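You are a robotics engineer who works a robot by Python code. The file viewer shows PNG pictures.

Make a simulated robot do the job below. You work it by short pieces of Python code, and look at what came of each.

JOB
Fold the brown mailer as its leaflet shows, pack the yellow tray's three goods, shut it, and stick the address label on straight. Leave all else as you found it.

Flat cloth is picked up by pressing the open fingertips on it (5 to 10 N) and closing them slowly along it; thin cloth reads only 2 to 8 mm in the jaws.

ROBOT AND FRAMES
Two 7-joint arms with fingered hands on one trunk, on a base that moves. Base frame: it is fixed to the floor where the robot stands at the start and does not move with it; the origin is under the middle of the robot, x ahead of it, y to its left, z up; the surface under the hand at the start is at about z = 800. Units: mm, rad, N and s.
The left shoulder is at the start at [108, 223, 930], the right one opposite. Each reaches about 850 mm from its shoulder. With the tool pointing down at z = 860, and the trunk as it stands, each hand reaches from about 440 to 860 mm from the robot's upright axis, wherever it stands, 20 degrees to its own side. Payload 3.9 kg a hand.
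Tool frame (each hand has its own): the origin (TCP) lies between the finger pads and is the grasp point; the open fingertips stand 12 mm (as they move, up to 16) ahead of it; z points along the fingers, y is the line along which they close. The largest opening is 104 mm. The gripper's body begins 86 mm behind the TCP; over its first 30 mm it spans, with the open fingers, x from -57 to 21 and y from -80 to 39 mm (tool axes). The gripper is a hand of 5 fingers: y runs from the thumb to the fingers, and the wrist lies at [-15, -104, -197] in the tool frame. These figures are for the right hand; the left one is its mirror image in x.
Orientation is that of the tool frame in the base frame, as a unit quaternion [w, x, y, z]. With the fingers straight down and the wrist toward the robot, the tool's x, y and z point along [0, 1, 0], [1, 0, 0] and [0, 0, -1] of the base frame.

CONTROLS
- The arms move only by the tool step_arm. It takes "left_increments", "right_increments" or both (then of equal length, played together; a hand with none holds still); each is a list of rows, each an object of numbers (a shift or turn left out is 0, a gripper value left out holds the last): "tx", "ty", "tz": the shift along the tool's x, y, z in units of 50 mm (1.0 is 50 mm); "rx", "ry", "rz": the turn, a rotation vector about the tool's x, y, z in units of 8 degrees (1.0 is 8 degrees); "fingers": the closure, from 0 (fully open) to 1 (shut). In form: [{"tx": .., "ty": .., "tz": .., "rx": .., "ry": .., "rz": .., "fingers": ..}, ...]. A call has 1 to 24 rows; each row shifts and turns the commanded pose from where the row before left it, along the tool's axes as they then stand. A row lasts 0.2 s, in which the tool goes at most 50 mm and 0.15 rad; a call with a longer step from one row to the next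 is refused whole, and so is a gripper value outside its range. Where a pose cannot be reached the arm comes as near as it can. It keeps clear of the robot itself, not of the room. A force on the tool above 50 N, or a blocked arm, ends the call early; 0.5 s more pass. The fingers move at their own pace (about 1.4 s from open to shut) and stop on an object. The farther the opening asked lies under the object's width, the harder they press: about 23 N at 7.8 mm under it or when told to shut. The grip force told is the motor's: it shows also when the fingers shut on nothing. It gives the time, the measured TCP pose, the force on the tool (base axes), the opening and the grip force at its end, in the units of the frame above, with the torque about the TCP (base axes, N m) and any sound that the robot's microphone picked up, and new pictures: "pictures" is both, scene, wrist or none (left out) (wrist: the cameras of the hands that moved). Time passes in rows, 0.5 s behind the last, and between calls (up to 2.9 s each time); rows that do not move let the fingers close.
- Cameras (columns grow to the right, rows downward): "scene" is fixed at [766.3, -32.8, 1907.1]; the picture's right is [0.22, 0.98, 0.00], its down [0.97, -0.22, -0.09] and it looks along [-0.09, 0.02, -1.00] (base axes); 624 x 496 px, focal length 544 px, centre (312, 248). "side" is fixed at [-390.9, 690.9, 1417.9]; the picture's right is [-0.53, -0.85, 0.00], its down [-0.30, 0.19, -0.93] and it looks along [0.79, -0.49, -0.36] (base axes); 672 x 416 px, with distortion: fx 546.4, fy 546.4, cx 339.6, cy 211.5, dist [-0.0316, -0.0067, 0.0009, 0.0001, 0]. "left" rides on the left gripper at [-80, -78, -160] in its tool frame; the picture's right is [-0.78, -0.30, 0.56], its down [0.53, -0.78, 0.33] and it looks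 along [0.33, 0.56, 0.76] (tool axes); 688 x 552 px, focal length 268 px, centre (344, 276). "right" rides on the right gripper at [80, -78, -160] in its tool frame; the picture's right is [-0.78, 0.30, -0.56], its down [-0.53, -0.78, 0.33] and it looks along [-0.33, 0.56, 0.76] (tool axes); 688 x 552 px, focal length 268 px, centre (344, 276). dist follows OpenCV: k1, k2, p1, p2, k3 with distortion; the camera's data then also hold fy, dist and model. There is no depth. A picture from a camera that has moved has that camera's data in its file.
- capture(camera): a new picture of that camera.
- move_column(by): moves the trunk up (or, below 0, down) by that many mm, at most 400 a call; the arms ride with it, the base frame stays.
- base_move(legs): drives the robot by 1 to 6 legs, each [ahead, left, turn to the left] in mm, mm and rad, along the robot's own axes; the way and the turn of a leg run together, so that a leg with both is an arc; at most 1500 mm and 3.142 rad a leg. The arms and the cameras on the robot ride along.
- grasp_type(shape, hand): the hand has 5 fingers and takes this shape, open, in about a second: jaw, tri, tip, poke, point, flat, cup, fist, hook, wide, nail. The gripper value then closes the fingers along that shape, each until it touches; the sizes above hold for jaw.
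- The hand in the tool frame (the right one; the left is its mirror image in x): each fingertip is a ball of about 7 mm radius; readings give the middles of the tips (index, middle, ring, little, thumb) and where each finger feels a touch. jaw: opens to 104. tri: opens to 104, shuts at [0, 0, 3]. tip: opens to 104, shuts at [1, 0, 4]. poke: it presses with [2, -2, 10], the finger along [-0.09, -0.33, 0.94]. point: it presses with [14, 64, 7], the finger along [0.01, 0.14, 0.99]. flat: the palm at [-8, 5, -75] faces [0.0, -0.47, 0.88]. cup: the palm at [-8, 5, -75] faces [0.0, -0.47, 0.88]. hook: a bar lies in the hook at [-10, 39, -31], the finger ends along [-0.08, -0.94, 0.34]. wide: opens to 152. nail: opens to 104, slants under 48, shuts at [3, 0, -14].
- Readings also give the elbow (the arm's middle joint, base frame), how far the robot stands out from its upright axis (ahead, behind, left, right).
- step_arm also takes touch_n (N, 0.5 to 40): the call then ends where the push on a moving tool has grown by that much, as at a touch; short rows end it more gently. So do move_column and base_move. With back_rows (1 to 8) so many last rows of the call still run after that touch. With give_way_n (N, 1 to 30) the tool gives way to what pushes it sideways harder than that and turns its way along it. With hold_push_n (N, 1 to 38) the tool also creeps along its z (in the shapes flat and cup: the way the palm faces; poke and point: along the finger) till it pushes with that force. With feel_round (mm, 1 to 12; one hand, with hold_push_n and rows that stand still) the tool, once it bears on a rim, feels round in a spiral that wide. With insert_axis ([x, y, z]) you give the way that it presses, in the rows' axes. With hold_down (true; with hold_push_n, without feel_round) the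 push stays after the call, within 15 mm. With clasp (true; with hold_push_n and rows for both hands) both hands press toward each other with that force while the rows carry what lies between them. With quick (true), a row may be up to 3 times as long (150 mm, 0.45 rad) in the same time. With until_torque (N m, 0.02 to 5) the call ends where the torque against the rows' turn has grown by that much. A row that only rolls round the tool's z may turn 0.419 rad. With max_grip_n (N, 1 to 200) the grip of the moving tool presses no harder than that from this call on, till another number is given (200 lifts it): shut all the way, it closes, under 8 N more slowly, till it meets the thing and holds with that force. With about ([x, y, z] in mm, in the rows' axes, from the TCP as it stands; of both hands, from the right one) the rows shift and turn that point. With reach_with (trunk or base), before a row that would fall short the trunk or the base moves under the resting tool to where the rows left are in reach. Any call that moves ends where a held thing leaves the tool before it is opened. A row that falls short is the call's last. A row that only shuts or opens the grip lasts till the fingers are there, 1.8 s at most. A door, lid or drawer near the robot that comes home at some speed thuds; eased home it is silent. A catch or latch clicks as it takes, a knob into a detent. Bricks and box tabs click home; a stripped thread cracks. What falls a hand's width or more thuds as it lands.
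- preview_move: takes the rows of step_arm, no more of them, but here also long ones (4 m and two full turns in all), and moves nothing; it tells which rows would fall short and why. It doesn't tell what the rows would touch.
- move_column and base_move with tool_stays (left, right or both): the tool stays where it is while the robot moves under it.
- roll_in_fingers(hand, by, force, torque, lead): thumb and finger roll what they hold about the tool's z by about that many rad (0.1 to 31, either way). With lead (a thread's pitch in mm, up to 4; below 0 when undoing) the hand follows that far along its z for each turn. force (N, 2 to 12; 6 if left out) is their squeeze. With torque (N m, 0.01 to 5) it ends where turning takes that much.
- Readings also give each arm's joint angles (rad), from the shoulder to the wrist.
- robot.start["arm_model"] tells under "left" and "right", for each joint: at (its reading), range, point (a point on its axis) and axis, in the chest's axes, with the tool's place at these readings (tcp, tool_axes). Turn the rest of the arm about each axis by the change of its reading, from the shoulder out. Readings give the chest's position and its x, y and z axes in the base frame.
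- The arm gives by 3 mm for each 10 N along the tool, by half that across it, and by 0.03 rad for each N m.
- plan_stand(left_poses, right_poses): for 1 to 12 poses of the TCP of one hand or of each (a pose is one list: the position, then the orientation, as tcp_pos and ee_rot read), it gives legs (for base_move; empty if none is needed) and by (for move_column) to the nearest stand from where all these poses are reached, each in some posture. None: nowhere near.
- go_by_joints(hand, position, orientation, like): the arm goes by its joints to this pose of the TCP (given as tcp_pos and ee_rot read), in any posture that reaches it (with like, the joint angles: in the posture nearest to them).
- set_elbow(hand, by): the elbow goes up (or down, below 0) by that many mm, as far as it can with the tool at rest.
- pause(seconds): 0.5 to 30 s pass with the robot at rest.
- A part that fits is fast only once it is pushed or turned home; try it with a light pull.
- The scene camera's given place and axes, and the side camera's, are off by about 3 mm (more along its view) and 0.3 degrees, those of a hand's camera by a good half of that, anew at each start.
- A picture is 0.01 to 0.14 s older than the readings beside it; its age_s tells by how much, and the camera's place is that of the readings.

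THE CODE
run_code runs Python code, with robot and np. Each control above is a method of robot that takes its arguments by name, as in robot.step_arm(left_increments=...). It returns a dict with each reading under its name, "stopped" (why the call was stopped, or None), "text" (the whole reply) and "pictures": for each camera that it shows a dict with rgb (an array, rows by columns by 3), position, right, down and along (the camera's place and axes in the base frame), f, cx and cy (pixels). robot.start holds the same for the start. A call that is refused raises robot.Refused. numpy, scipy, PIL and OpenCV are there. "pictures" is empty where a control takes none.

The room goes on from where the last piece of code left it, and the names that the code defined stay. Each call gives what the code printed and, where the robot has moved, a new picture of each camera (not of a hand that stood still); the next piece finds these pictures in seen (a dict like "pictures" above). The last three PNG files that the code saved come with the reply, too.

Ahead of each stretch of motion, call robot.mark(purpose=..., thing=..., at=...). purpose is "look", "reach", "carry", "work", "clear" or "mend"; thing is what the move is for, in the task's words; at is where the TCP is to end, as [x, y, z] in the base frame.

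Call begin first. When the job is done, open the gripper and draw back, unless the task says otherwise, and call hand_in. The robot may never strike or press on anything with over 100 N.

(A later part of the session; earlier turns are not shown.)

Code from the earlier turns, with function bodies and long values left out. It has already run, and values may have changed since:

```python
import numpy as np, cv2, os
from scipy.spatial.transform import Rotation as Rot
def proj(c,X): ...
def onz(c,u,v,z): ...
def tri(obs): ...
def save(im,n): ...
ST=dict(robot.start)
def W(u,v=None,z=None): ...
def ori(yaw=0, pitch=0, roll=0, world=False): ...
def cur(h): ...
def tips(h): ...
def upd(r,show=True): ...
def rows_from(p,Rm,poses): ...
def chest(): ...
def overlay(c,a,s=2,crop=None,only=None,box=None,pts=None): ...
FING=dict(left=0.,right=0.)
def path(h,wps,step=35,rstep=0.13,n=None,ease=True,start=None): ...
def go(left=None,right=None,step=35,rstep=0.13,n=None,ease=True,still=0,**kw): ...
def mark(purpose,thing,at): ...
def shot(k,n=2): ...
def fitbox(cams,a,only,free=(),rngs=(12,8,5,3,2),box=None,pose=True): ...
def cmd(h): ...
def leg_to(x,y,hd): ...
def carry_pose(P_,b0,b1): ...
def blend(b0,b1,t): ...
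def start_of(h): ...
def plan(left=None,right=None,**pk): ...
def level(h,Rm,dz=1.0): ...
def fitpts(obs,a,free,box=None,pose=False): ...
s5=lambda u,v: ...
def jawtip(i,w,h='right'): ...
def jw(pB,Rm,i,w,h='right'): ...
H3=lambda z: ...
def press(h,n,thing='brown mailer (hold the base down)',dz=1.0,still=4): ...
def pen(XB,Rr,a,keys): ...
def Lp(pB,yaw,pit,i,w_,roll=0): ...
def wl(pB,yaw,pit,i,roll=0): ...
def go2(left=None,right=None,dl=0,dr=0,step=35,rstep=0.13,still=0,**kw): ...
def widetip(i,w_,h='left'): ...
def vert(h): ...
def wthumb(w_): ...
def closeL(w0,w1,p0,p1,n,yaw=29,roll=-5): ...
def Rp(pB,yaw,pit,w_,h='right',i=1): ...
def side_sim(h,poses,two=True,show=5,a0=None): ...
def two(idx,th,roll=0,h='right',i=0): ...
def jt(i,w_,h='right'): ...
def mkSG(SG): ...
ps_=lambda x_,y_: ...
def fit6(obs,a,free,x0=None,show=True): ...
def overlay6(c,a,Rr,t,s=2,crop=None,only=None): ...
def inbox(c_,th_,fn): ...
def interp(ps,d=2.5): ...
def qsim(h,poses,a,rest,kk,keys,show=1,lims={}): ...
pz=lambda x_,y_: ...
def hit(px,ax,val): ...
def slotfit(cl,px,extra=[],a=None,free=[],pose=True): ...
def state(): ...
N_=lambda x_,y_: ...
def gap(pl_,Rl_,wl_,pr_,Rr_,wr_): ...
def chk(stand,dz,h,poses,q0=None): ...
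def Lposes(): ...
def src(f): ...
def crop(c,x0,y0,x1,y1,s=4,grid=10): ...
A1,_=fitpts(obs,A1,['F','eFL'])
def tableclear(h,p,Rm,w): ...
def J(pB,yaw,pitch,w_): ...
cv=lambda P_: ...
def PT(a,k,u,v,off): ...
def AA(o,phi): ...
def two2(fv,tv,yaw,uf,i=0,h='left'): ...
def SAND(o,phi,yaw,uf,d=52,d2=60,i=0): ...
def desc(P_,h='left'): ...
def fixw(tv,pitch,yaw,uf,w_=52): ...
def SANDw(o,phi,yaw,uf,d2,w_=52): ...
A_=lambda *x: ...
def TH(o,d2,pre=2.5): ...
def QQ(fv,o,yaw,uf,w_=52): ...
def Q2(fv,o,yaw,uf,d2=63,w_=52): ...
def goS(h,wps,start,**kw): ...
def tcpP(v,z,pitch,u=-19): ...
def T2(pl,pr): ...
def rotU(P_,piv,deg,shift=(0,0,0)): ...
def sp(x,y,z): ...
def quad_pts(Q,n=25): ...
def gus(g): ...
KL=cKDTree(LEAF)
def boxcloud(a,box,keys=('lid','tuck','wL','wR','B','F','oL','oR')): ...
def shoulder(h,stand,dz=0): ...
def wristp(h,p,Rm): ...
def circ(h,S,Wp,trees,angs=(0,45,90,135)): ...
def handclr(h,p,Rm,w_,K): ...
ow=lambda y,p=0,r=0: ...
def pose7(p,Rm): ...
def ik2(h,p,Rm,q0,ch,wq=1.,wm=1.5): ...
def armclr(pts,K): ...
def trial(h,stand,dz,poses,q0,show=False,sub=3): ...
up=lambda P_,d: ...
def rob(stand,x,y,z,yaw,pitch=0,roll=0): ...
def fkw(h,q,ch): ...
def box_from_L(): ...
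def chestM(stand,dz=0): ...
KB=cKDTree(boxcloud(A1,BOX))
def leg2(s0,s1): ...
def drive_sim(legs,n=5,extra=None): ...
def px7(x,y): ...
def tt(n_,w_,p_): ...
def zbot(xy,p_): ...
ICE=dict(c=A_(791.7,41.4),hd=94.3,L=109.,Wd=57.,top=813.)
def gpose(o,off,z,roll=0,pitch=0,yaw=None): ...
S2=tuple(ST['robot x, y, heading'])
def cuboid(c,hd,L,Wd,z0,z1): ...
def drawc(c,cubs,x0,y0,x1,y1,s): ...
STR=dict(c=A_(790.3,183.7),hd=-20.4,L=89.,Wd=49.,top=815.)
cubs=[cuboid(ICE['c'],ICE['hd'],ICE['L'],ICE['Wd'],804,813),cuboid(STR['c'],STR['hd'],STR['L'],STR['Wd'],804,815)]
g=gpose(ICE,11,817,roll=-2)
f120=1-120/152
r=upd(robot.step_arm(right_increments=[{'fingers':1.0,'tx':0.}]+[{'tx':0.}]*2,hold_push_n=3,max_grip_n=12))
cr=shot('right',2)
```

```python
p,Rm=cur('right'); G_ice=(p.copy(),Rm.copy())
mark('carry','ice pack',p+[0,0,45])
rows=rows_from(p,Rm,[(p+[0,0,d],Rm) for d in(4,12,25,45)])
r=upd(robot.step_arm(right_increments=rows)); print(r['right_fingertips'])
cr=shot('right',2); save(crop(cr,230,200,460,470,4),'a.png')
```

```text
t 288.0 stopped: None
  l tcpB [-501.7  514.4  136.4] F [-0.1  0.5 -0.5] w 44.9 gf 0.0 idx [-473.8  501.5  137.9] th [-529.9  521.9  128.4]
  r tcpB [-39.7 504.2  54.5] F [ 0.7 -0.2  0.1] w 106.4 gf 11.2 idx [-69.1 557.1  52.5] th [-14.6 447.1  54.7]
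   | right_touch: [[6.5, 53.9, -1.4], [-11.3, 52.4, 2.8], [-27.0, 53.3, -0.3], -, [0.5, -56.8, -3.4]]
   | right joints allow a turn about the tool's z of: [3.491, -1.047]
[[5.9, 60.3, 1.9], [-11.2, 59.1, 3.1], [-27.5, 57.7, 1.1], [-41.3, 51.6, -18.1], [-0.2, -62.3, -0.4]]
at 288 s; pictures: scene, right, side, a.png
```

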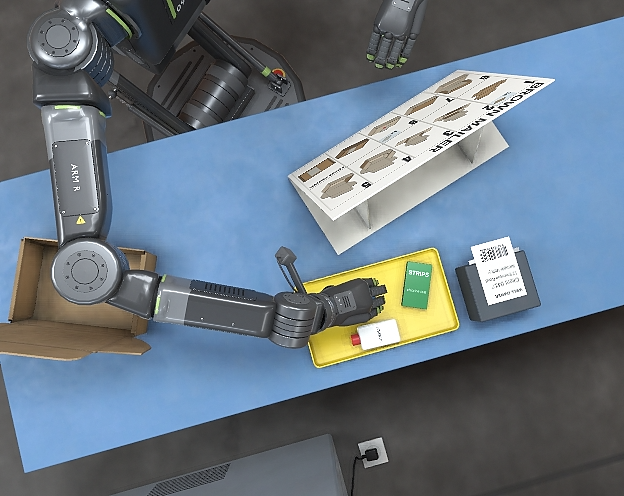

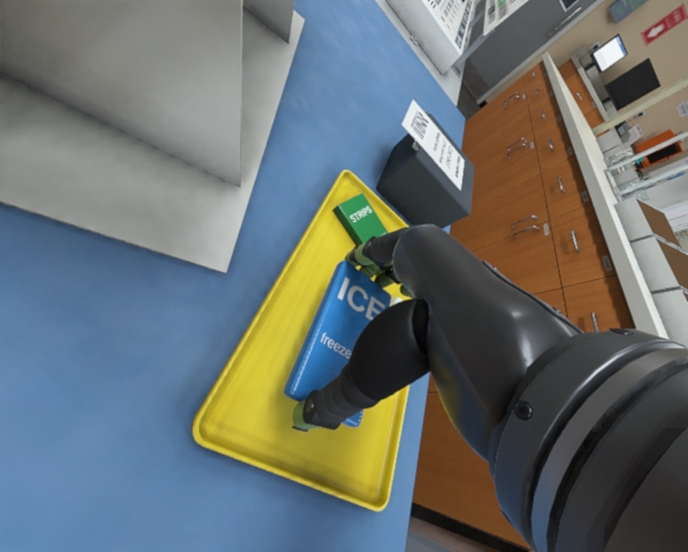

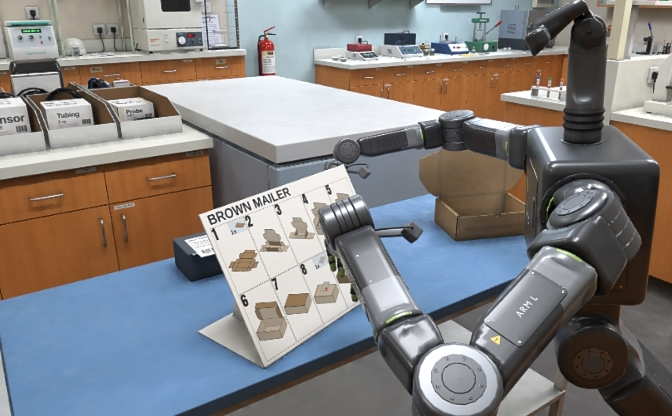

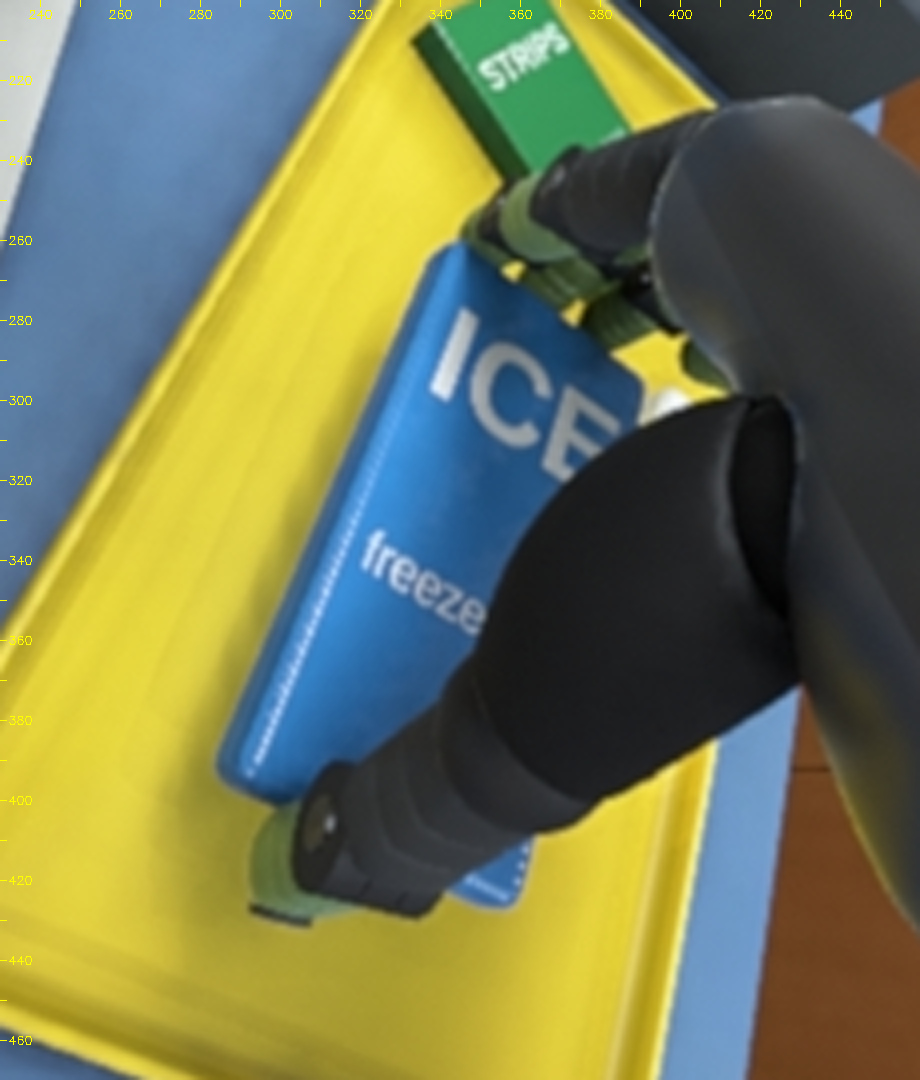

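```python
Rp=ori(90,0,-2)
wp=[(A_(742,-85,895),ow(87,0,-2)),(W(-12,190,112),ori(94,0,-2)),(W(-2,20,108),Rp),(W(9,-28,85),Rp),(W(12,-30,35),Rp)]
print(trial('right',S2,0,[cur('right')]+wp,ST['right_joint angles'],show=True))
for P_ in wp: print(handclr('right',*P_,107,KB),handclr('right',*P_,107,KL))
rows,_=path('right',wp,step=36); print(len(rows),robot.preview_move(right_increments=rows)['text'][:200])
```

```text
[779.  37. 855.] 0.0 [ 1.4  1.  -1.3  1.3  1.7 -1.  -0.6] elbow [ 654. -334. 1065.] [np.float64(126.0), np.float64(76.0)]
   [742. -85. 895.] 0.0 [ 1.2  1.4 -1.2  1.8  1.7 -1.  -0.4] elbow [ 614. -463. 1093.] [np.float64(142.0), np.float64(63.0)]
   [ 702. -268.  912.] 0.0 [ 1.3  2.  -1.4  2.1  2.  -0.8 -0.6] elbow [ 477. -587. 1166.] [np.float64(251.0), np.float64(54.0)]
   [ 656. -432.  908.] 0.0 [ 1.6  2.4 -1.6  2.   2.1 -1.1 -1. ] elbow [ 341. -624. 1127.] [np.float64(384.0), np.float64(51.0)]
   [ 651. -481.  885.] 0.0 [ 1.7  2.4 -1.7  1.9  2.1 -1.1 -1.2] elbow [ 325. -624. 1115.] [np.float64(384.0), np.float64(42.0)]
   [ 653. -484.  835.] 0.0 [ 1.6  2.4 -1.8  1.8  2.2 -1.  -1.3] elbow [ 338. -624. 1120.] [np.float64(384.0), np.float64(30.0)]
[0.01, 0.12, 1.33, 126.0, 30.0]
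('wrist', 129) ('palm', 118)
('th', 30) ('idx', 241)
('palm', 34) ('idx', 378)
('palm', 22) ('idx', 423)
('palm', 15) ('idx', 424)
18 every row is in reach
right fingertips at the last pose, as now bent (base frame): [[667.0, -423.0, 834.0], [683.0, -430.0, 833.0], [697.0, -436.0, 836.0], [709.0, -446.0, 854.0], [632.0, -541.0, 836.
at 288 s; pictures: scene, side
```

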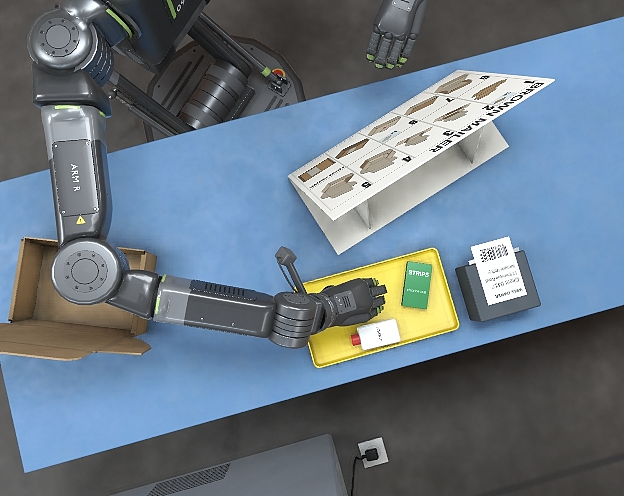

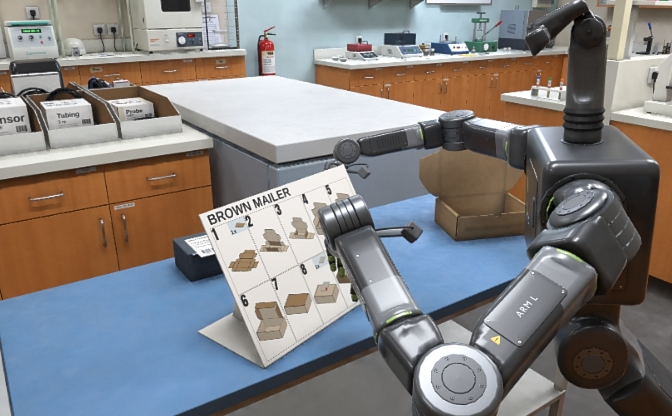

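```python
wp[-1]=(W(12,-30,22),Rp)
mark('carry','ice pack',W(12,-30,11))
r=go(right=wp,step=36); print(r['right_joint angles'],r['right_elbow'])
cr=shot('right',2); cs=shot('scene')
a,b=fitbox([cs,cr],A1,['oL','oR','F','base'],free=('F',),rngs=(5,3,2))
save(overlay(cr,a,1.5,box=b),'a.png')
```

```text
t 293.0 stopped: None
  l tcpB [-502.8  512.7  139.2] F [ 0.4 -0.1  0.4] w 44.9 gf 0.1 idx [-475.   499.7  140.7] th [-531.   520.2  131.2]
  r tcpB [  8.3 -29.8  24.1] F [ 1.1  0.2 -1.2] w 99.0 gf 11.6 idx [ 2.3 30.5 21.9] th [  8.8 -90.7  23.4]
   | right_touch: [[6.5, 54.6, -2.1], [-10.8, 53.5, 3.0], [-27.4, 53.8, 0.7], -, [0.0, -56.0, -0.5]]
   | right joints allow a turn about the tool's z of: [0.698, -2.443]
[1.913, 2.47, -1.881, 1.819, 1.922, -1.169, -1.216] [325.7, -615.5, 1056.4]
fit n [126, 57] med 0.53 [ 651.  -450.6  800.4] -19.18 {'F': np.float64(84.6), 'B': 86.5, 'eBR': 90, 'eFR': 90, 'oR': 90, 'eBL': 90, 'iR': 181, 'eFL': 90, 'sR': 88, 'lid': 0, 'wL': -3, 'oL': 90, 'iL': 181, 'sL': 88, 'wR': -3, 'tuck': -5}
at 293 s; pictures: scene, right, side, a.png
```

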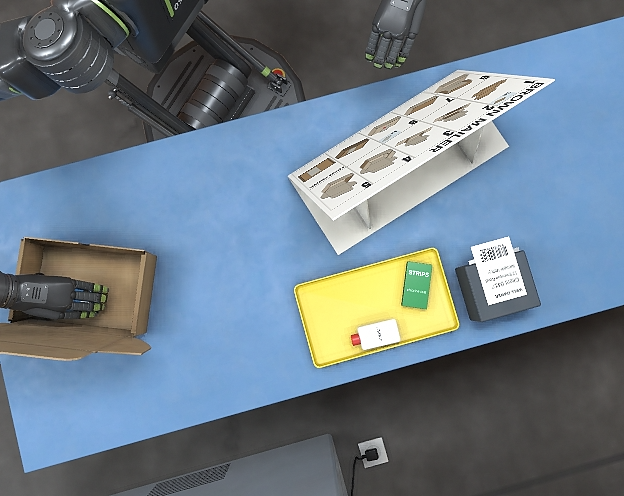

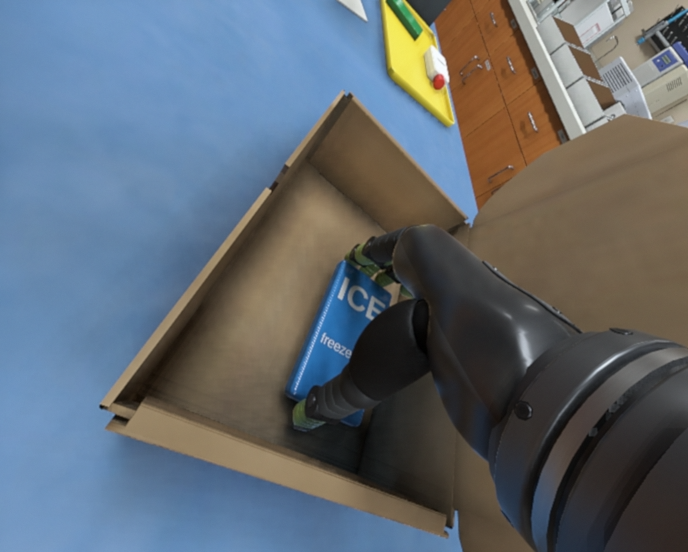

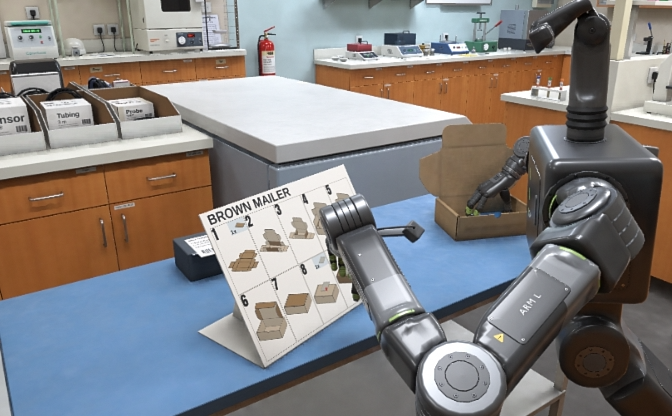

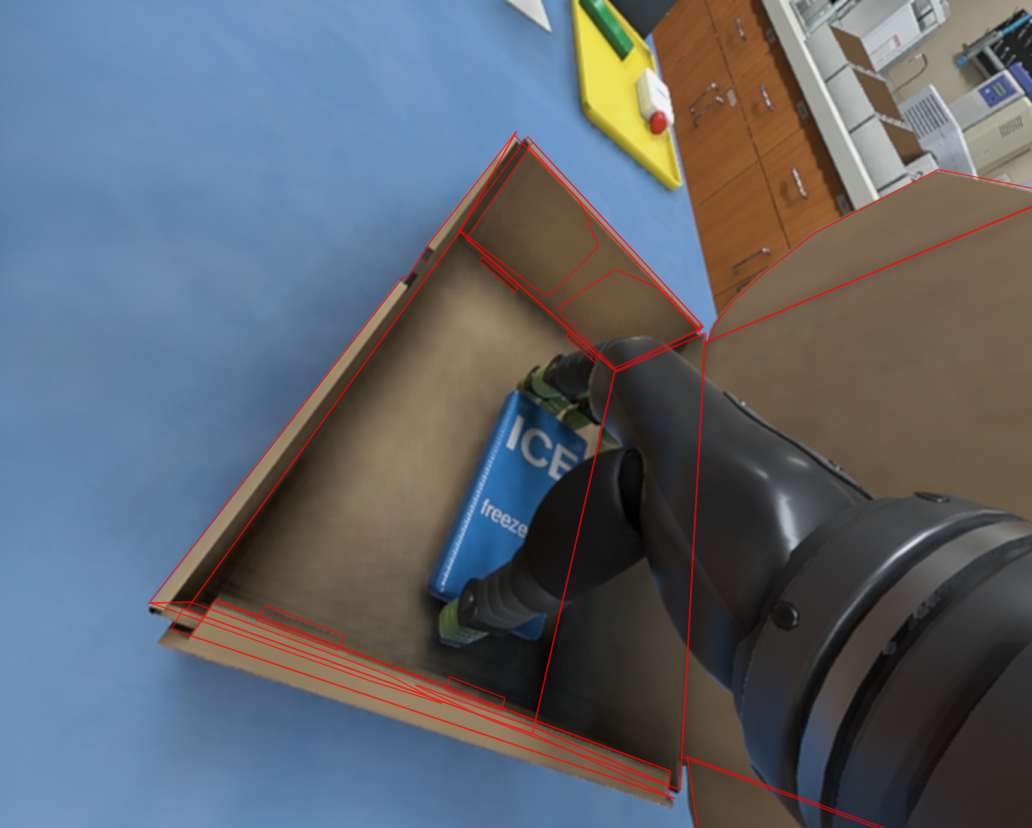

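```python
p,Rm=cur('right')
mark('carry','ice pack',W(13,-31,11))
rows=rows_from(p,Rm,[(W(11.5,-30.5,18),Rp),(W(13,-31,14),Rp),(W(13,-31,11),Rp),(W(13,-31,8),Rp)])
r=upd(robot.step_arm(right_increments=rows,touch_n=2.5))
```

```text
t 294.3 stopped: stopped in row 4 (right hand): the force on the tool changed by as much as was asked; the commanded pose now lies on the row's line, as far along as the tool got
  l tcpB [-502.3  513.3  136.1] F [ 0.3 -0.5 -0.7] w 44.9 gf 0.0 idx [-474.4  500.4  137.6] th [-530.5  520.7  128.1]
  r tcpB [ 15.2 -28.9  14.2] F [ 0.3 -0.3  0.1] w 99.0 gf 12.0 idx [ 9.7 31.5 12. ] th [ 14.4 -90.8  13.6]
   | right_touch: [[7.4, 54.4, -1.6], [-10.6, 53.7, 2.7], [-26.5, 54.4, 0.4], -, [1.1, -56.3, -0.8]]
   | right joints allow a turn about the tool's z of: [0.698, -2.443]
   | stopped in row 4 (right hand): the force on the tool changed by as much as was asked; the commanded pose now lies on the row's line, as far along as the tool got
at 294 s; pictures: scene, right, side
```

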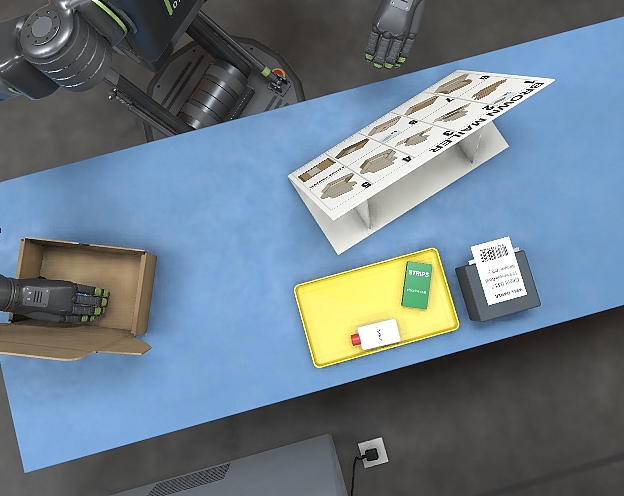

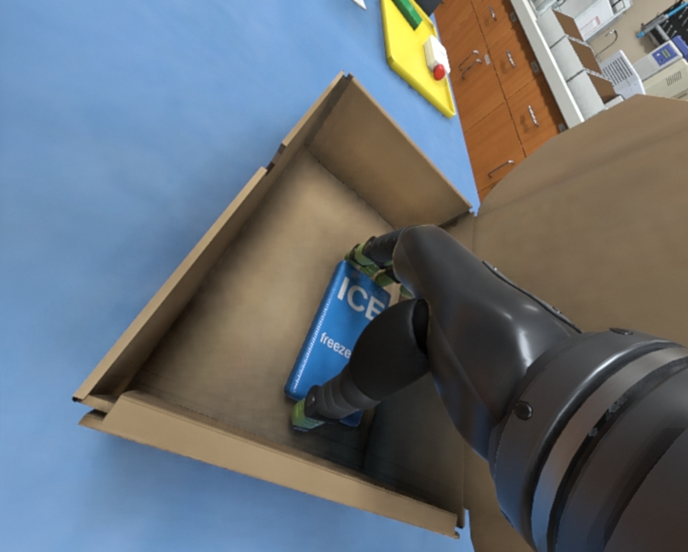

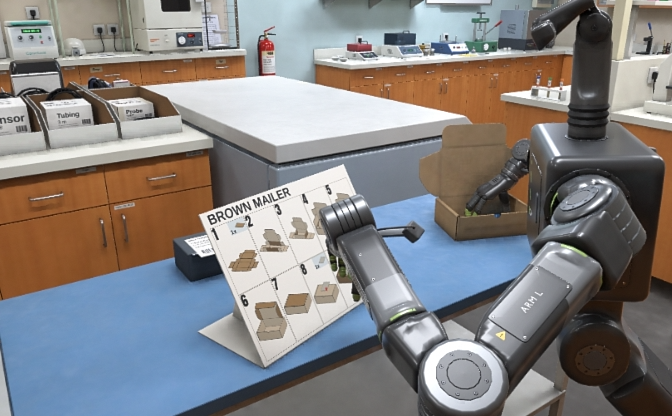

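```python
STR=dict(c=A_(790.3,183.2),hd=-20.4,L=89.,Wd=49.,top=815.)
pre=gpose(STR,10,858,roll=3,yaw=69.6); print(pre[0].round(1),wristp('right',*pre).round())
f119=1-119/152; f64=1-64/152
p,Rm=cur('right')
wp=[(W(10,-29,60),Rm,f119),(W(0,0,112),Rp,f119),(W(-12,190,118),ori(92,0,-1),1-100/152),(A_(765,-60,905),ow(76,0,3),1-80/152),pre+(f64,)]
print(trial('right',S2,0,[cur('right')]+wp+[up(pre,-45)],ST['right_joint angles'],show=True))
for P_ in wp+[up(pre,-45)]: print(handclr('right',*P_[:2],107,KB),handclr('right',*P_[:2],80,KL))
rows,_=path('right',wp,step=42); print(len(rows),robot.preview_move(right_increments=rows)['text'][:200])
```

```text
[780.9 186.7 858. ] [ 768.   80. 1054.]
   [ 656. -484.  815.] 0.0 [ 1.6  2.4 -1.9  1.8  2.2 -0.9 -1.4] elbow [ 349. -628. 1120.] [np.float64(392.0), np.float64(24.0)]
   [ 651. -483.  860.] 0.0 [ 1.6  2.4 -1.8  1.8  2.2 -1.  -1.3] elbow [ 336. -629. 1141.] [np.float64(392.0), np.float64(28.0)]
   [ 651. -452.  912.] 0.0 [ 1.6  2.4 -1.6  1.9  2.1 -1.1 -1.1] elbow [ 332. -629. 1135.] [np.float64(392.0), np.float64(41.0)]
   [ 702. -268.  918.] 0.0 [ 1.5  2.  -1.5  2.1  1.9 -0.9 -0.5] elbow [ 478. -594. 1143.] [np.float64(366.0), np.float64(52.0)]
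   [765. -60. 905.] 0.0 [ 1.4  1.3 -1.3  1.7  1.7 -0.9 -0.2] elbow [ 628. -438. 1101.] [np.float64(188.0), np.float64(63.0)]
   [781. 187. 858.] 0.0 [ 1.4  0.5 -1.3  0.9  1.4 -0.9 -0.1] elbow [ 632. -191. 1058.] [np.float64(30.0), np.float64(72.0)]
   [781. 187. 813.] 0.0 [ 1.3  0.4 -1.2  0.8  1.3 -0.9 -0.1] elbow [ 621. -184. 1029.] [np.float64(30.0), np.float64(146.0)]
[0.01, 0.15, 0.84, 30.0, 24.0]
('thP', 18) ('idxP', 432)
('palm', 32) ('idxP', 407)
('th', 36) ('idxP', 246)
('wrist', 147) ('palm', 127)
('wrist', 364) ('cam', 34)
('wrist', 360) ('cam', 55)
24 every row is in reach
right fingertips at the last pose, as now bent (base frame): [[795.0, 245.0, 859.0], [811.0, 238.0, 857.0], [826.0, 232.0, 858.0], [838.0, 220.0, 875.0], [759.0, 128.0, 859.0]]
at 294 s; pictures: scene, side
```

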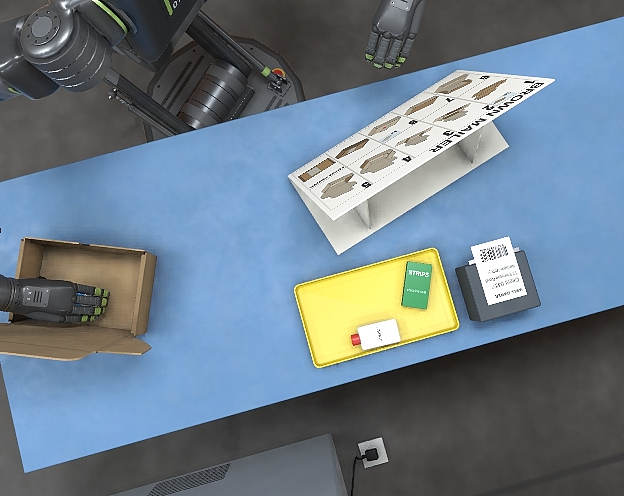

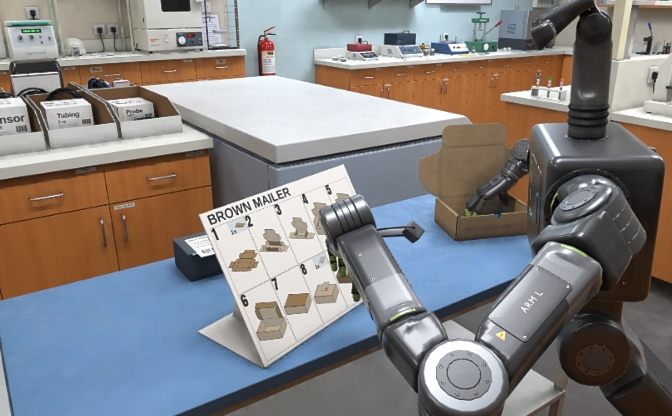

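```python
def dense(h,wps,w_=80,trees=None,start=None,**pk):
    rows,_=path(h,wps,start=start,**pk); p,Rm=start or cur(h); q=np.array(ST[h+'_joint angles']); ch=chest(); out=[]
    for r_ in rows:
        for j in range(2):
            p=p+Rm@np.array([r_['tx'],r_['ty'],r_['tz']])*25; Rm=Rm@Rot.from_rotvec(np.array([r_['rx'],r_['ry'],r_['rz']])*np.radians(4)).as_matrix()
            q,e,pts,m=ik2(h,p,Rm,q,ch,wm=.3); out.append((p,e,[handclr(h,p,Rm,w_,K) for K in (trees or(KL,KB))],[armclr(pts,K) for K in (trees or(KL,KB))]))
    print('rows',len(rows),'err',round(max(o[1] for o in out),1))
    for k in range(len(out[0][2])):
        o=min(out,key=lambda o:o[2][k][1]); o2=min(out,key=lambda o:o[3][k]); print('  tree',k,'hand',o[2][k],o[0].round(),'arm',o2[3][k],o2[0].round())
dense('right',wp,step=42)
pre=gpose(STR,8,845,roll=6,yaw=72)
wp=[(W(10,-29,60),Rm,f119),(W(0,0,112),Rp,f119),(W(-12,190,118),ori(94,0,-1),1-100/152),(A_(790,-70,895),ow(84,0,5),1-80/152),(A_(802,90,865),ow(80,0,8),1-70/152),pre+(f64,)]
dense('right',wp,step=42)
```

```text
rows 24 err 0.0
  tree 0 hand ('cam', 0) [778.  86. 882.] arm 33 [781. 187. 858.]
  tree 1 hand ('palm', 12) [ 656. -484.  815.] arm 24 [ 656. -484.  815.]
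rows 24 err 0.0
  tree 0 hand ('cam', 41) [798. 107. 861.] arm 40 [782. 187. 845.]
  tree 1 hand ('palm', 12) [ 656. -484.  815.] arm 24 [ 656. -484.  815.]
at 294 s; pictures: none, as the robot has not moved
```

```python
print(f119,f64)
print(pre)
for w in wp: print(w)
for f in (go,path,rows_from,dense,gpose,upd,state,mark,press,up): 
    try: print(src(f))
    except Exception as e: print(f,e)
state()
```

```text
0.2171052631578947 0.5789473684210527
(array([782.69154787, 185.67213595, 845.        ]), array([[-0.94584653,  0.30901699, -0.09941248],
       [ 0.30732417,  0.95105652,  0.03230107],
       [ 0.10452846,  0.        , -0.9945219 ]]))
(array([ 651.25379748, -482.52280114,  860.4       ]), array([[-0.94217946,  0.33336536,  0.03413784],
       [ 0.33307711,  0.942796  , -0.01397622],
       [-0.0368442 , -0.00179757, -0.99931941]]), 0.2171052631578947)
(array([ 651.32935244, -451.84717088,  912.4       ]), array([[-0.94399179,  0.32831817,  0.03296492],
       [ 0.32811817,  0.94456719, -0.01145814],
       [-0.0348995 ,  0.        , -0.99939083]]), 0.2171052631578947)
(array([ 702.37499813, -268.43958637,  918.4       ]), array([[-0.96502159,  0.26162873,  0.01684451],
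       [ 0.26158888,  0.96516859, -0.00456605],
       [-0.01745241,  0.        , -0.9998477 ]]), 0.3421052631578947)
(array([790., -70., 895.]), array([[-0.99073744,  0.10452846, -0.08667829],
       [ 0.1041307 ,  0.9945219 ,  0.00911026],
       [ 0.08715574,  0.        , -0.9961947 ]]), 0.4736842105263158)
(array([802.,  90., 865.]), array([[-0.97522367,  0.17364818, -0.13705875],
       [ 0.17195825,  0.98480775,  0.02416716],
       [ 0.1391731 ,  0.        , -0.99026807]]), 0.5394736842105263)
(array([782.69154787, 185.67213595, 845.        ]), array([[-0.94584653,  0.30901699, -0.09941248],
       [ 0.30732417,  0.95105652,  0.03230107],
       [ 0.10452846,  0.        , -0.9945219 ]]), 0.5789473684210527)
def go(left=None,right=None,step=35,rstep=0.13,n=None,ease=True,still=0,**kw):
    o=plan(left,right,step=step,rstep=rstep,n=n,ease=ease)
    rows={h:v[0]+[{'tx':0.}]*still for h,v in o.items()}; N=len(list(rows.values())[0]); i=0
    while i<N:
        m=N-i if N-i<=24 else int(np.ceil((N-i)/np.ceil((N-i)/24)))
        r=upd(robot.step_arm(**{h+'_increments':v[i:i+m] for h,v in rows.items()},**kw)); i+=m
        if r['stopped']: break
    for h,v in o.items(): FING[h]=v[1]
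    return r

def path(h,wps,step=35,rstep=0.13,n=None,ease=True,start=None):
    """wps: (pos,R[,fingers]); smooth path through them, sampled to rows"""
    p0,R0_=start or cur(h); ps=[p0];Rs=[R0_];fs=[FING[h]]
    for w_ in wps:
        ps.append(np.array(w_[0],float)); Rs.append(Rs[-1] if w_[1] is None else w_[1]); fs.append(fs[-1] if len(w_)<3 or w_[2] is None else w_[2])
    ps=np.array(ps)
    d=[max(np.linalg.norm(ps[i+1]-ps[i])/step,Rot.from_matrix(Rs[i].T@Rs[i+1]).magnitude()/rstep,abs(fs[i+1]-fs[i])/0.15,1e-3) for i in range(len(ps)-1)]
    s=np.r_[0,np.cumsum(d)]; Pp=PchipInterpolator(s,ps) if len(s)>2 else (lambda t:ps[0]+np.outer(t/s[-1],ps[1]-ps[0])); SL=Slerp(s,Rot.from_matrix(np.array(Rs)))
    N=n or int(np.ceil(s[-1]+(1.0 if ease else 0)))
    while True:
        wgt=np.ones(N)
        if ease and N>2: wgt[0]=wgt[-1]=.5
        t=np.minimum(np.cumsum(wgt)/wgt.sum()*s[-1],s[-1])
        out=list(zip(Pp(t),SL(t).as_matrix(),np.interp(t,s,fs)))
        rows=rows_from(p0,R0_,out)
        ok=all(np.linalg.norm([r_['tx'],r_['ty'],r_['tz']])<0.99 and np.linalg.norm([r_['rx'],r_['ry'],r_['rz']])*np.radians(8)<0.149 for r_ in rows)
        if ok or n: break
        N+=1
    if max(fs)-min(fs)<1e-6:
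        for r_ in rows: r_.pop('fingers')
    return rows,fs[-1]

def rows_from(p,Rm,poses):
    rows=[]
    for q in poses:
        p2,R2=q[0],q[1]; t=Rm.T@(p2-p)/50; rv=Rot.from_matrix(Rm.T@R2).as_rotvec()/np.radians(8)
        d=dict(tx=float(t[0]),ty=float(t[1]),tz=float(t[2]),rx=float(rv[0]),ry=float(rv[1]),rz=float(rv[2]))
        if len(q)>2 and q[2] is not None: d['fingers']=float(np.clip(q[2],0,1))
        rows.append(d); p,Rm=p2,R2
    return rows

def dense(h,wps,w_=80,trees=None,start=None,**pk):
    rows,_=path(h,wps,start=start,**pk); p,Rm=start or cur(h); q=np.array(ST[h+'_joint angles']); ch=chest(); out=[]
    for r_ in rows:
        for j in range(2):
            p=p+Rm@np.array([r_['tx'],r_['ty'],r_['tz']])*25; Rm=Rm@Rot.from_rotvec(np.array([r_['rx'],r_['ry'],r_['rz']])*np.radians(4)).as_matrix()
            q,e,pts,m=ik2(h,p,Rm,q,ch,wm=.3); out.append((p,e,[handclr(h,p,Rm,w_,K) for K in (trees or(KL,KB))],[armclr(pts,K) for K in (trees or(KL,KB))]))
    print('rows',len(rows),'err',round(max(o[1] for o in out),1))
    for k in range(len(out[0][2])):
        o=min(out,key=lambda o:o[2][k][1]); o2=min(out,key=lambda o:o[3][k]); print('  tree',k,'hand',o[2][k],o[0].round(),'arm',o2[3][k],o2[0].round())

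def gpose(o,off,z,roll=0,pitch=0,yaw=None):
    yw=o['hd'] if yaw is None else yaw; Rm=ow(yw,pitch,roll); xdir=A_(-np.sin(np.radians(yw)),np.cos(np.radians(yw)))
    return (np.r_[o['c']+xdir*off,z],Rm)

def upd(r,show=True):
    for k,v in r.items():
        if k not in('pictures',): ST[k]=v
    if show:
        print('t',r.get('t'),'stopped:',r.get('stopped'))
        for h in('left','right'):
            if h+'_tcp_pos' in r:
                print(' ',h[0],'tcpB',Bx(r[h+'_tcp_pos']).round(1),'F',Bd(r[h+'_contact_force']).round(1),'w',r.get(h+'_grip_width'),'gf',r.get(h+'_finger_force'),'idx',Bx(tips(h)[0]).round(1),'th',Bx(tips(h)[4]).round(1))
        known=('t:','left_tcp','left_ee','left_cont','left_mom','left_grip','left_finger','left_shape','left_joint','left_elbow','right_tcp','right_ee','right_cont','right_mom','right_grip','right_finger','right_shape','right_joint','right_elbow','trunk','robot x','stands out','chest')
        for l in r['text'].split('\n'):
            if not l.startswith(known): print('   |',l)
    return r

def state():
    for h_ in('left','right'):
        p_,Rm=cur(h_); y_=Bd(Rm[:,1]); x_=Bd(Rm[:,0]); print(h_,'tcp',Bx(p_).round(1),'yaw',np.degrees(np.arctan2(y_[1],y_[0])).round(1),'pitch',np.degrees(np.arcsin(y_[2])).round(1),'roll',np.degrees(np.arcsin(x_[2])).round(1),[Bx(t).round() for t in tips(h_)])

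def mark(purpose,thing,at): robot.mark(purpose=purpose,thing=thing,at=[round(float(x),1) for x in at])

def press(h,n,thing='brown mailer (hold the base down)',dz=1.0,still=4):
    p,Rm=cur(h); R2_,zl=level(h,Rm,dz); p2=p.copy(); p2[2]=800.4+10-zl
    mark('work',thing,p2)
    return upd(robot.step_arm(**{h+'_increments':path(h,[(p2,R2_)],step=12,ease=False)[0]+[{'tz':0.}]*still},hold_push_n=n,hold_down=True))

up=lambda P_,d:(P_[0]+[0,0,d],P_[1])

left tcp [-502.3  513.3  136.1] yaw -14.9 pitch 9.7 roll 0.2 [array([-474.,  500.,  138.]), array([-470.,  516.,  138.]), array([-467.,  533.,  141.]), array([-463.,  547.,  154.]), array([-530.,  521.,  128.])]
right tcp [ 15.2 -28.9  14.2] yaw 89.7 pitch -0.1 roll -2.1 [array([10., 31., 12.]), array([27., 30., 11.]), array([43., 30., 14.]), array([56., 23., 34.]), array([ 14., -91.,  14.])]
at 294 s; pictures: none, as the robot has not moved
```

```python
print(ST['right_grip_width'],ST['right_contact_force'])
mark('clear','ice pack (let go in the mailer)',wp[1][0])
r=upd(robot.step_arm(right_increments=[{'fingers':f119}])); FING['right']=f119
print(tips('right').round() if hasattr(tips('right'),'round') else tips('right'))
```

```text
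99.0 [0.2, -0.4, 0.1]
t 295.7 stopped: None
  l tcpB [-502.2  513.   138.4] F [-0.5 -0.3 -1.1] w 44.9 gf 0.1 idx [-474.3  500.   139.9] th [-530.4  520.5  130.4]
  r tcpB [ 15.4 -28.9  13.9] F [-0.3  0.9  0. ] w 121.4 gf 0.1 idx [ 9.6 37.1 16.3] th [ 15.  -96.6  17.5]
   | left_mean force: [0.14, -0.13, 0.26]
   | right_mean force: [0.03, -0.02, 0.62]
   | right joints allow a turn about the tool's z of: [0.698, -2.443]
[[ 673. -420.  817.]
 [ 689. -425.  815.]
 [ 703. -430.  819.]
 [ 716. -441.  837.]
 [ 634. -548.  818.]]
at 296 s; pictures: scene, right, side
```

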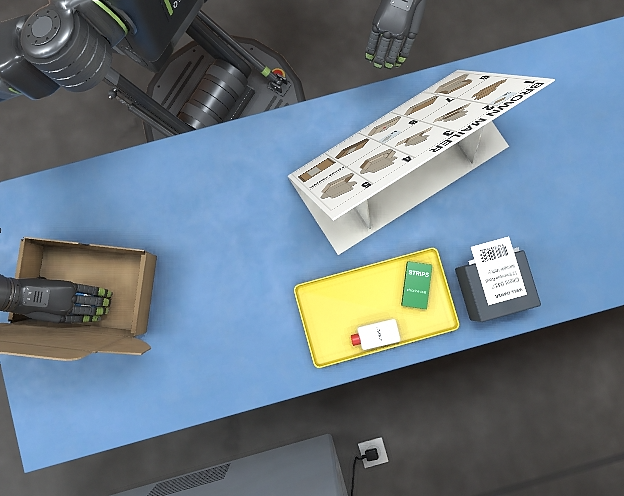

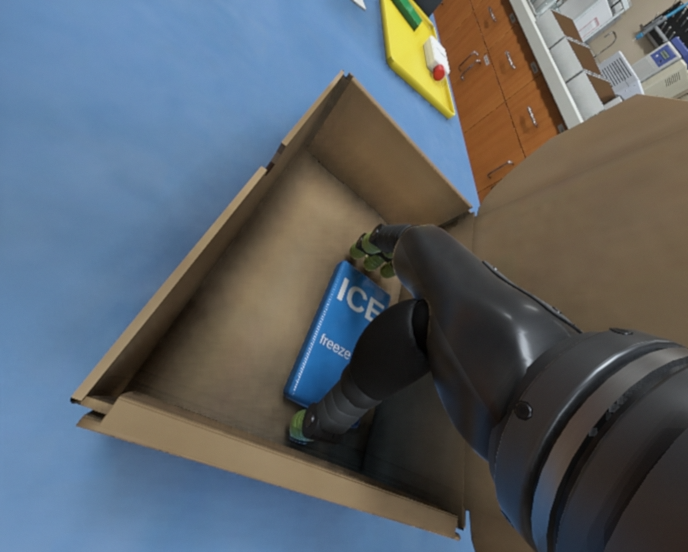

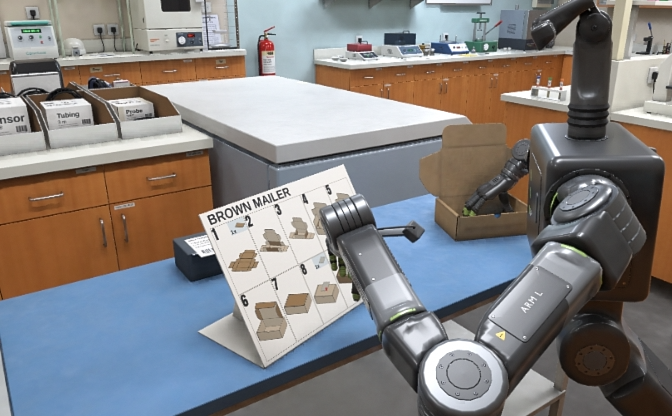

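```python
dense('right',wp,w_=100,step=42)
mark('reach','strips pack',pre[0])
r=go(right=wp,step=42)
state()
```

```text
rows 20 err 0.0
  tree 0 hand ('cam', 41) [798. 108. 861.] arm 40 [782. 187. 845.]
  tree 1 hand ('palm', 13) [ 655. -484.  825.] arm 26 [ 655. -484.  825.]
t 300.9 stopped: None
  l tcpB [-503.4  514.9  137.3] F [ 0.5 -0.7  0.5] w 44.9 gf 0.0 idx [-475.5  501.9  138.9] th [-531.6  522.4  129.2]
  r tcpB [-85.2 646.8  43.7] F [-0.7 -0.5  0.1] w 66.5 gf 0.1 idx [-92.5 685.9  38.7] th [-83.8 607.4  41.5]
   | right joints allow a turn about the tool's z of: [1.571, -0.349]
left tcp [-503.4  514.9  137.3] yaw -15.1 pitch 9.8 roll 0.1 [array([-476.,  502.,  139.]), array([-471.,  518.,  139.]), array([-468.,  534.,  142.]), array([-464.,  548.,  155.]), array([-532.,  522.,  129.])]
right tcp [-85.2 646.8  43.7] yaw 91.8 pitch -0.2 roll 6.4 [array([-93., 686.,  39.]), array([-76., 687.,  38.]), array([-60., 687.,  41.]), array([-45., 687.,  50.]), array([-84., 607.,  41.])]
at 301 s; pictures: scene, right, side
```

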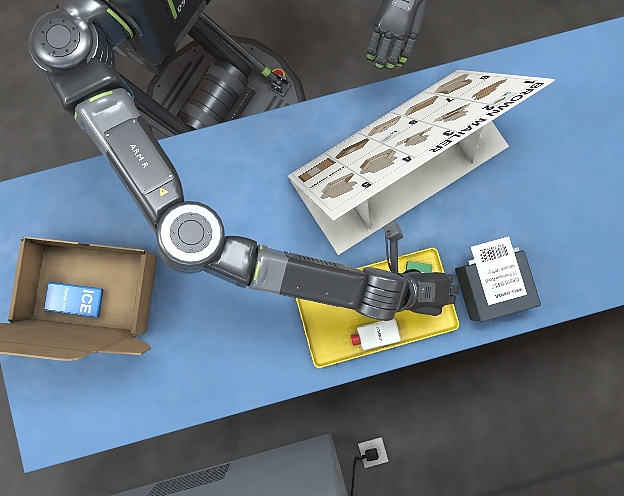

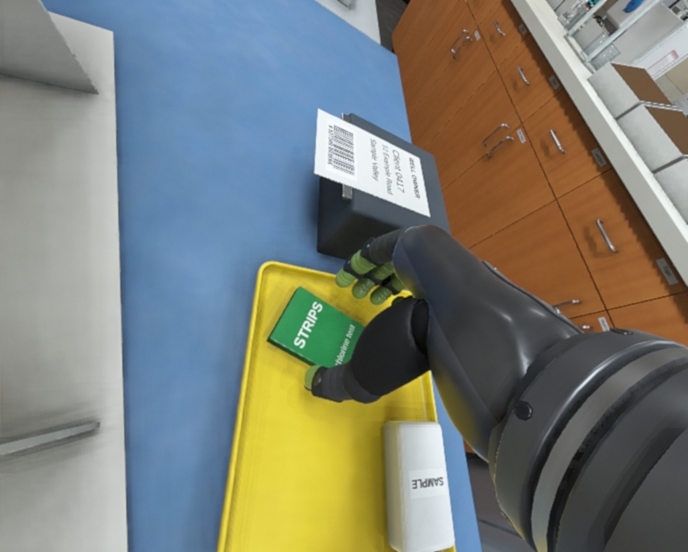

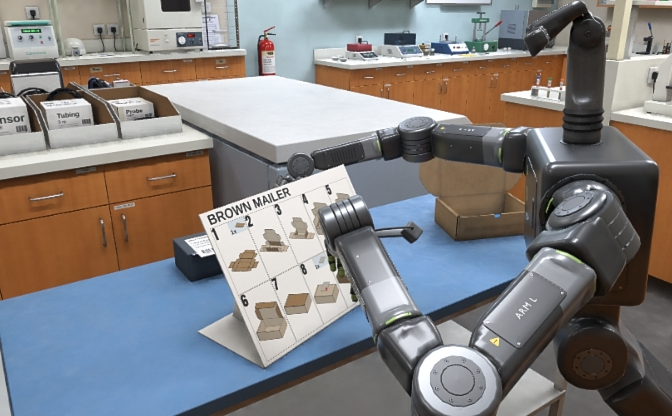

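```python
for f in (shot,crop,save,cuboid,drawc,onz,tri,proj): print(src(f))
cS=shot('right',4); cT=shot('scene',4); cD=shot('side',3)
cS_strips=cS
print(STR)
save(crop(cS,250,240,440,420,5),'a.png')
save(crop(cS,295,95,455,270,6),'b.png')
```

```text
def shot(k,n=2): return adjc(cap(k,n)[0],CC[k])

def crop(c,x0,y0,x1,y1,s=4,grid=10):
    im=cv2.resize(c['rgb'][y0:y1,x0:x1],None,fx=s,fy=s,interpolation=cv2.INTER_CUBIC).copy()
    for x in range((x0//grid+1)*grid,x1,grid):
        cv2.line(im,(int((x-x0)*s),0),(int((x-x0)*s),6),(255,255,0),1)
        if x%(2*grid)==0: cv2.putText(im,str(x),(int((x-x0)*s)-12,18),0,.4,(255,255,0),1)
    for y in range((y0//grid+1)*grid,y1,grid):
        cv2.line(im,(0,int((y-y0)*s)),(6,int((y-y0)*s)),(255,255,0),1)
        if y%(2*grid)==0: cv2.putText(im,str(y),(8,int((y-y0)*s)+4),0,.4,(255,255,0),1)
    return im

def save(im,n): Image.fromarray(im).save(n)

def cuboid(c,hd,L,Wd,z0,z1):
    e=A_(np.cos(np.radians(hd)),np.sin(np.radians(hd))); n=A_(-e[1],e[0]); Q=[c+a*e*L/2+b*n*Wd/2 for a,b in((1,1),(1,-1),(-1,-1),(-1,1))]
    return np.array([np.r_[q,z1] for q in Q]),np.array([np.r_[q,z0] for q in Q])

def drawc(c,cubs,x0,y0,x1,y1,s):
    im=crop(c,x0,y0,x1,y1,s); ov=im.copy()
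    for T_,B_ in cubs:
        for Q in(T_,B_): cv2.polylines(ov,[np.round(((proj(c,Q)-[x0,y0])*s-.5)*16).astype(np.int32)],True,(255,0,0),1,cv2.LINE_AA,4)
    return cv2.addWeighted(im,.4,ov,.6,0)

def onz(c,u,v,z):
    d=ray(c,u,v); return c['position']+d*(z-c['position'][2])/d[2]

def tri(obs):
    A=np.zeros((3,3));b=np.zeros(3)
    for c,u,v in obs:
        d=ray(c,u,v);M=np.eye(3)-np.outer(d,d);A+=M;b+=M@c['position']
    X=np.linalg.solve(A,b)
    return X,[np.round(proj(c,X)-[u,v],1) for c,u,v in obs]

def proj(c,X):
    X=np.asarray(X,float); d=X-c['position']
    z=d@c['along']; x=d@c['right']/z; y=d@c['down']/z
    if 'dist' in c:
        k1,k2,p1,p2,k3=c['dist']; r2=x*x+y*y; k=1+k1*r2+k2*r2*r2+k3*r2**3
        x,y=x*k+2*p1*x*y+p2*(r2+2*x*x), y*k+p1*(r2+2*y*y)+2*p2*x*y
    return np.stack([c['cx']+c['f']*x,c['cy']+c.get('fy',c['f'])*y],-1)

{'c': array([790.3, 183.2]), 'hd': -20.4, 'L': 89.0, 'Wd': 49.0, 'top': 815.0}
at 301 s; pictures: a.png, b.png
```

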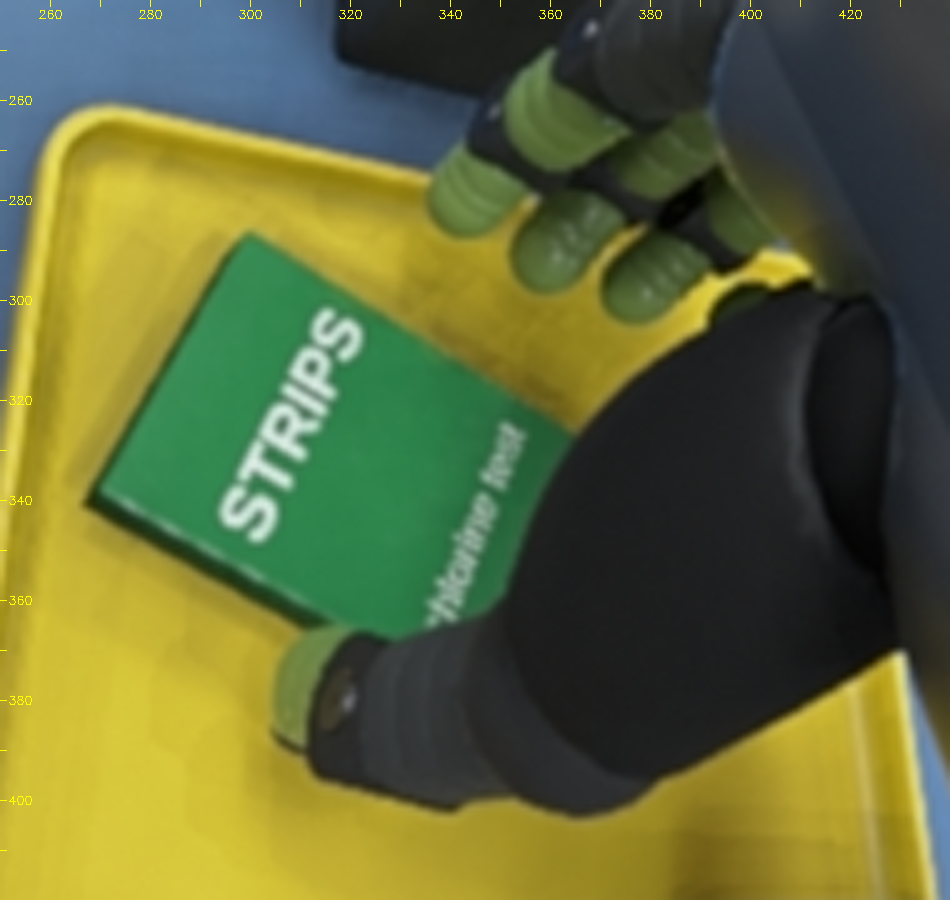

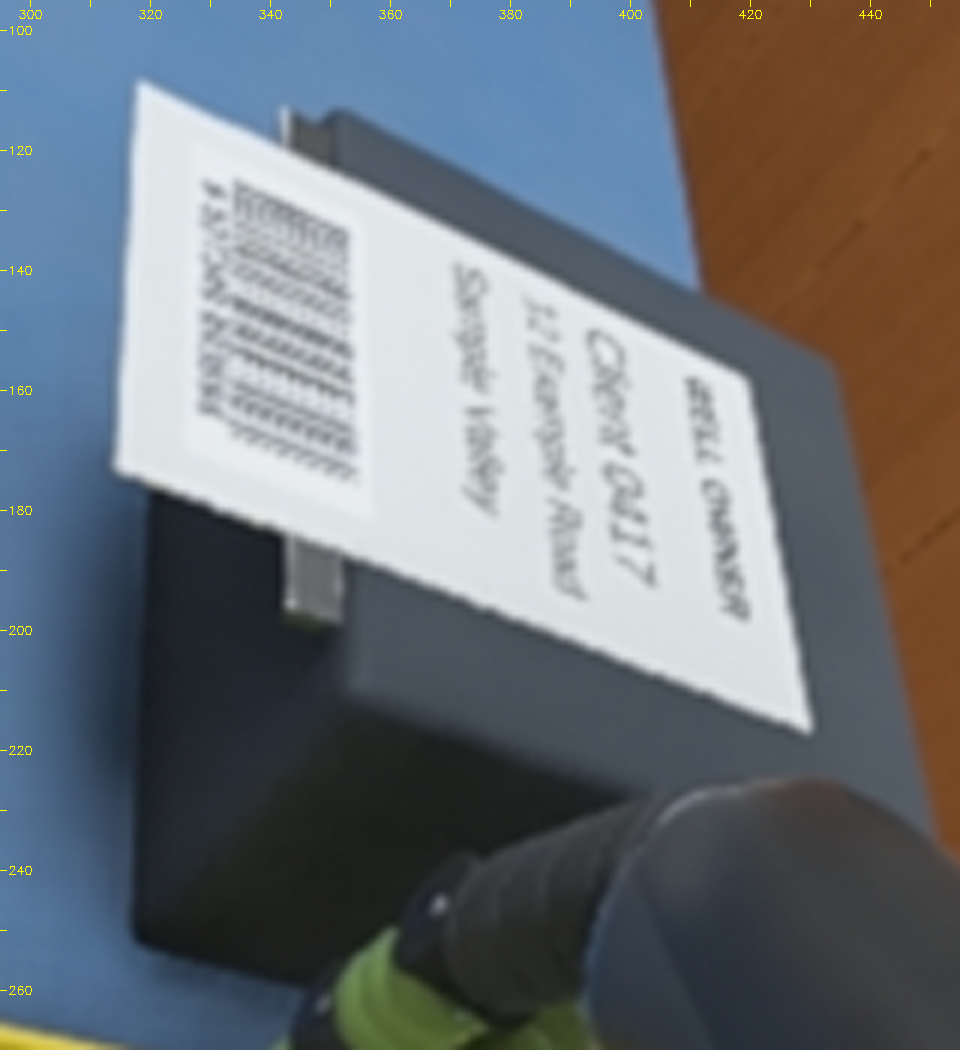

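```python
save(crop(cT,445,225,550,330,9),'a.png')
for z in (812,815,818,821):
    print(z,onz(cS,299.8,286.4,z).round(1),onz(cS,269.6,338.2,z).round(1),onz(cS,364.5,327,z).round(1),onz(cS,316,364,z).round(1))
print(cuboid(STR['c'],STR['hd'],STR['L'],STR['Wd'],804,815)[0].round(1))
save(drawc(cS,[cuboid(STR['c'],STR['hd'],STR['L'],STR['Wd'],803.5,815)],250,240,440,420,5),'b.png')
print(tips('right').round(1))
```

```text
812 [757.9 223.4 812. ] [739.8 177.  812. ] [821.7 199.  812. ] [777.8 162.7 812. ]
815 [757.  221.9 815. ] [739.1 176.3 815. ] [819.8 198.  815. ] [776.6 162.2 815. ]
818 [756.1 220.5 818. ] [738.5 175.6 818. ] [818.  196.9 818. ] [775.4 161.7 818. ]
821 [755.2 219.1 821. ] [737.9 174.9 821. ] [816.1 195.9 821. ] [774.2 161.2 821. ]
[[840.5 190.7 815. ]
 [823.5 144.7 815. ]
 [740.1 175.7 815. ]
 [757.1 221.7 815. ]]
[[789.1 226.4 839.1]
 [805.4 221.9 838.5]
 [820.5 217.1 841.1]
 [834.3 211.3 850.3]
 [771.7 149.4 841.9]]
at 301 s; pictures: a.png, b.png
```

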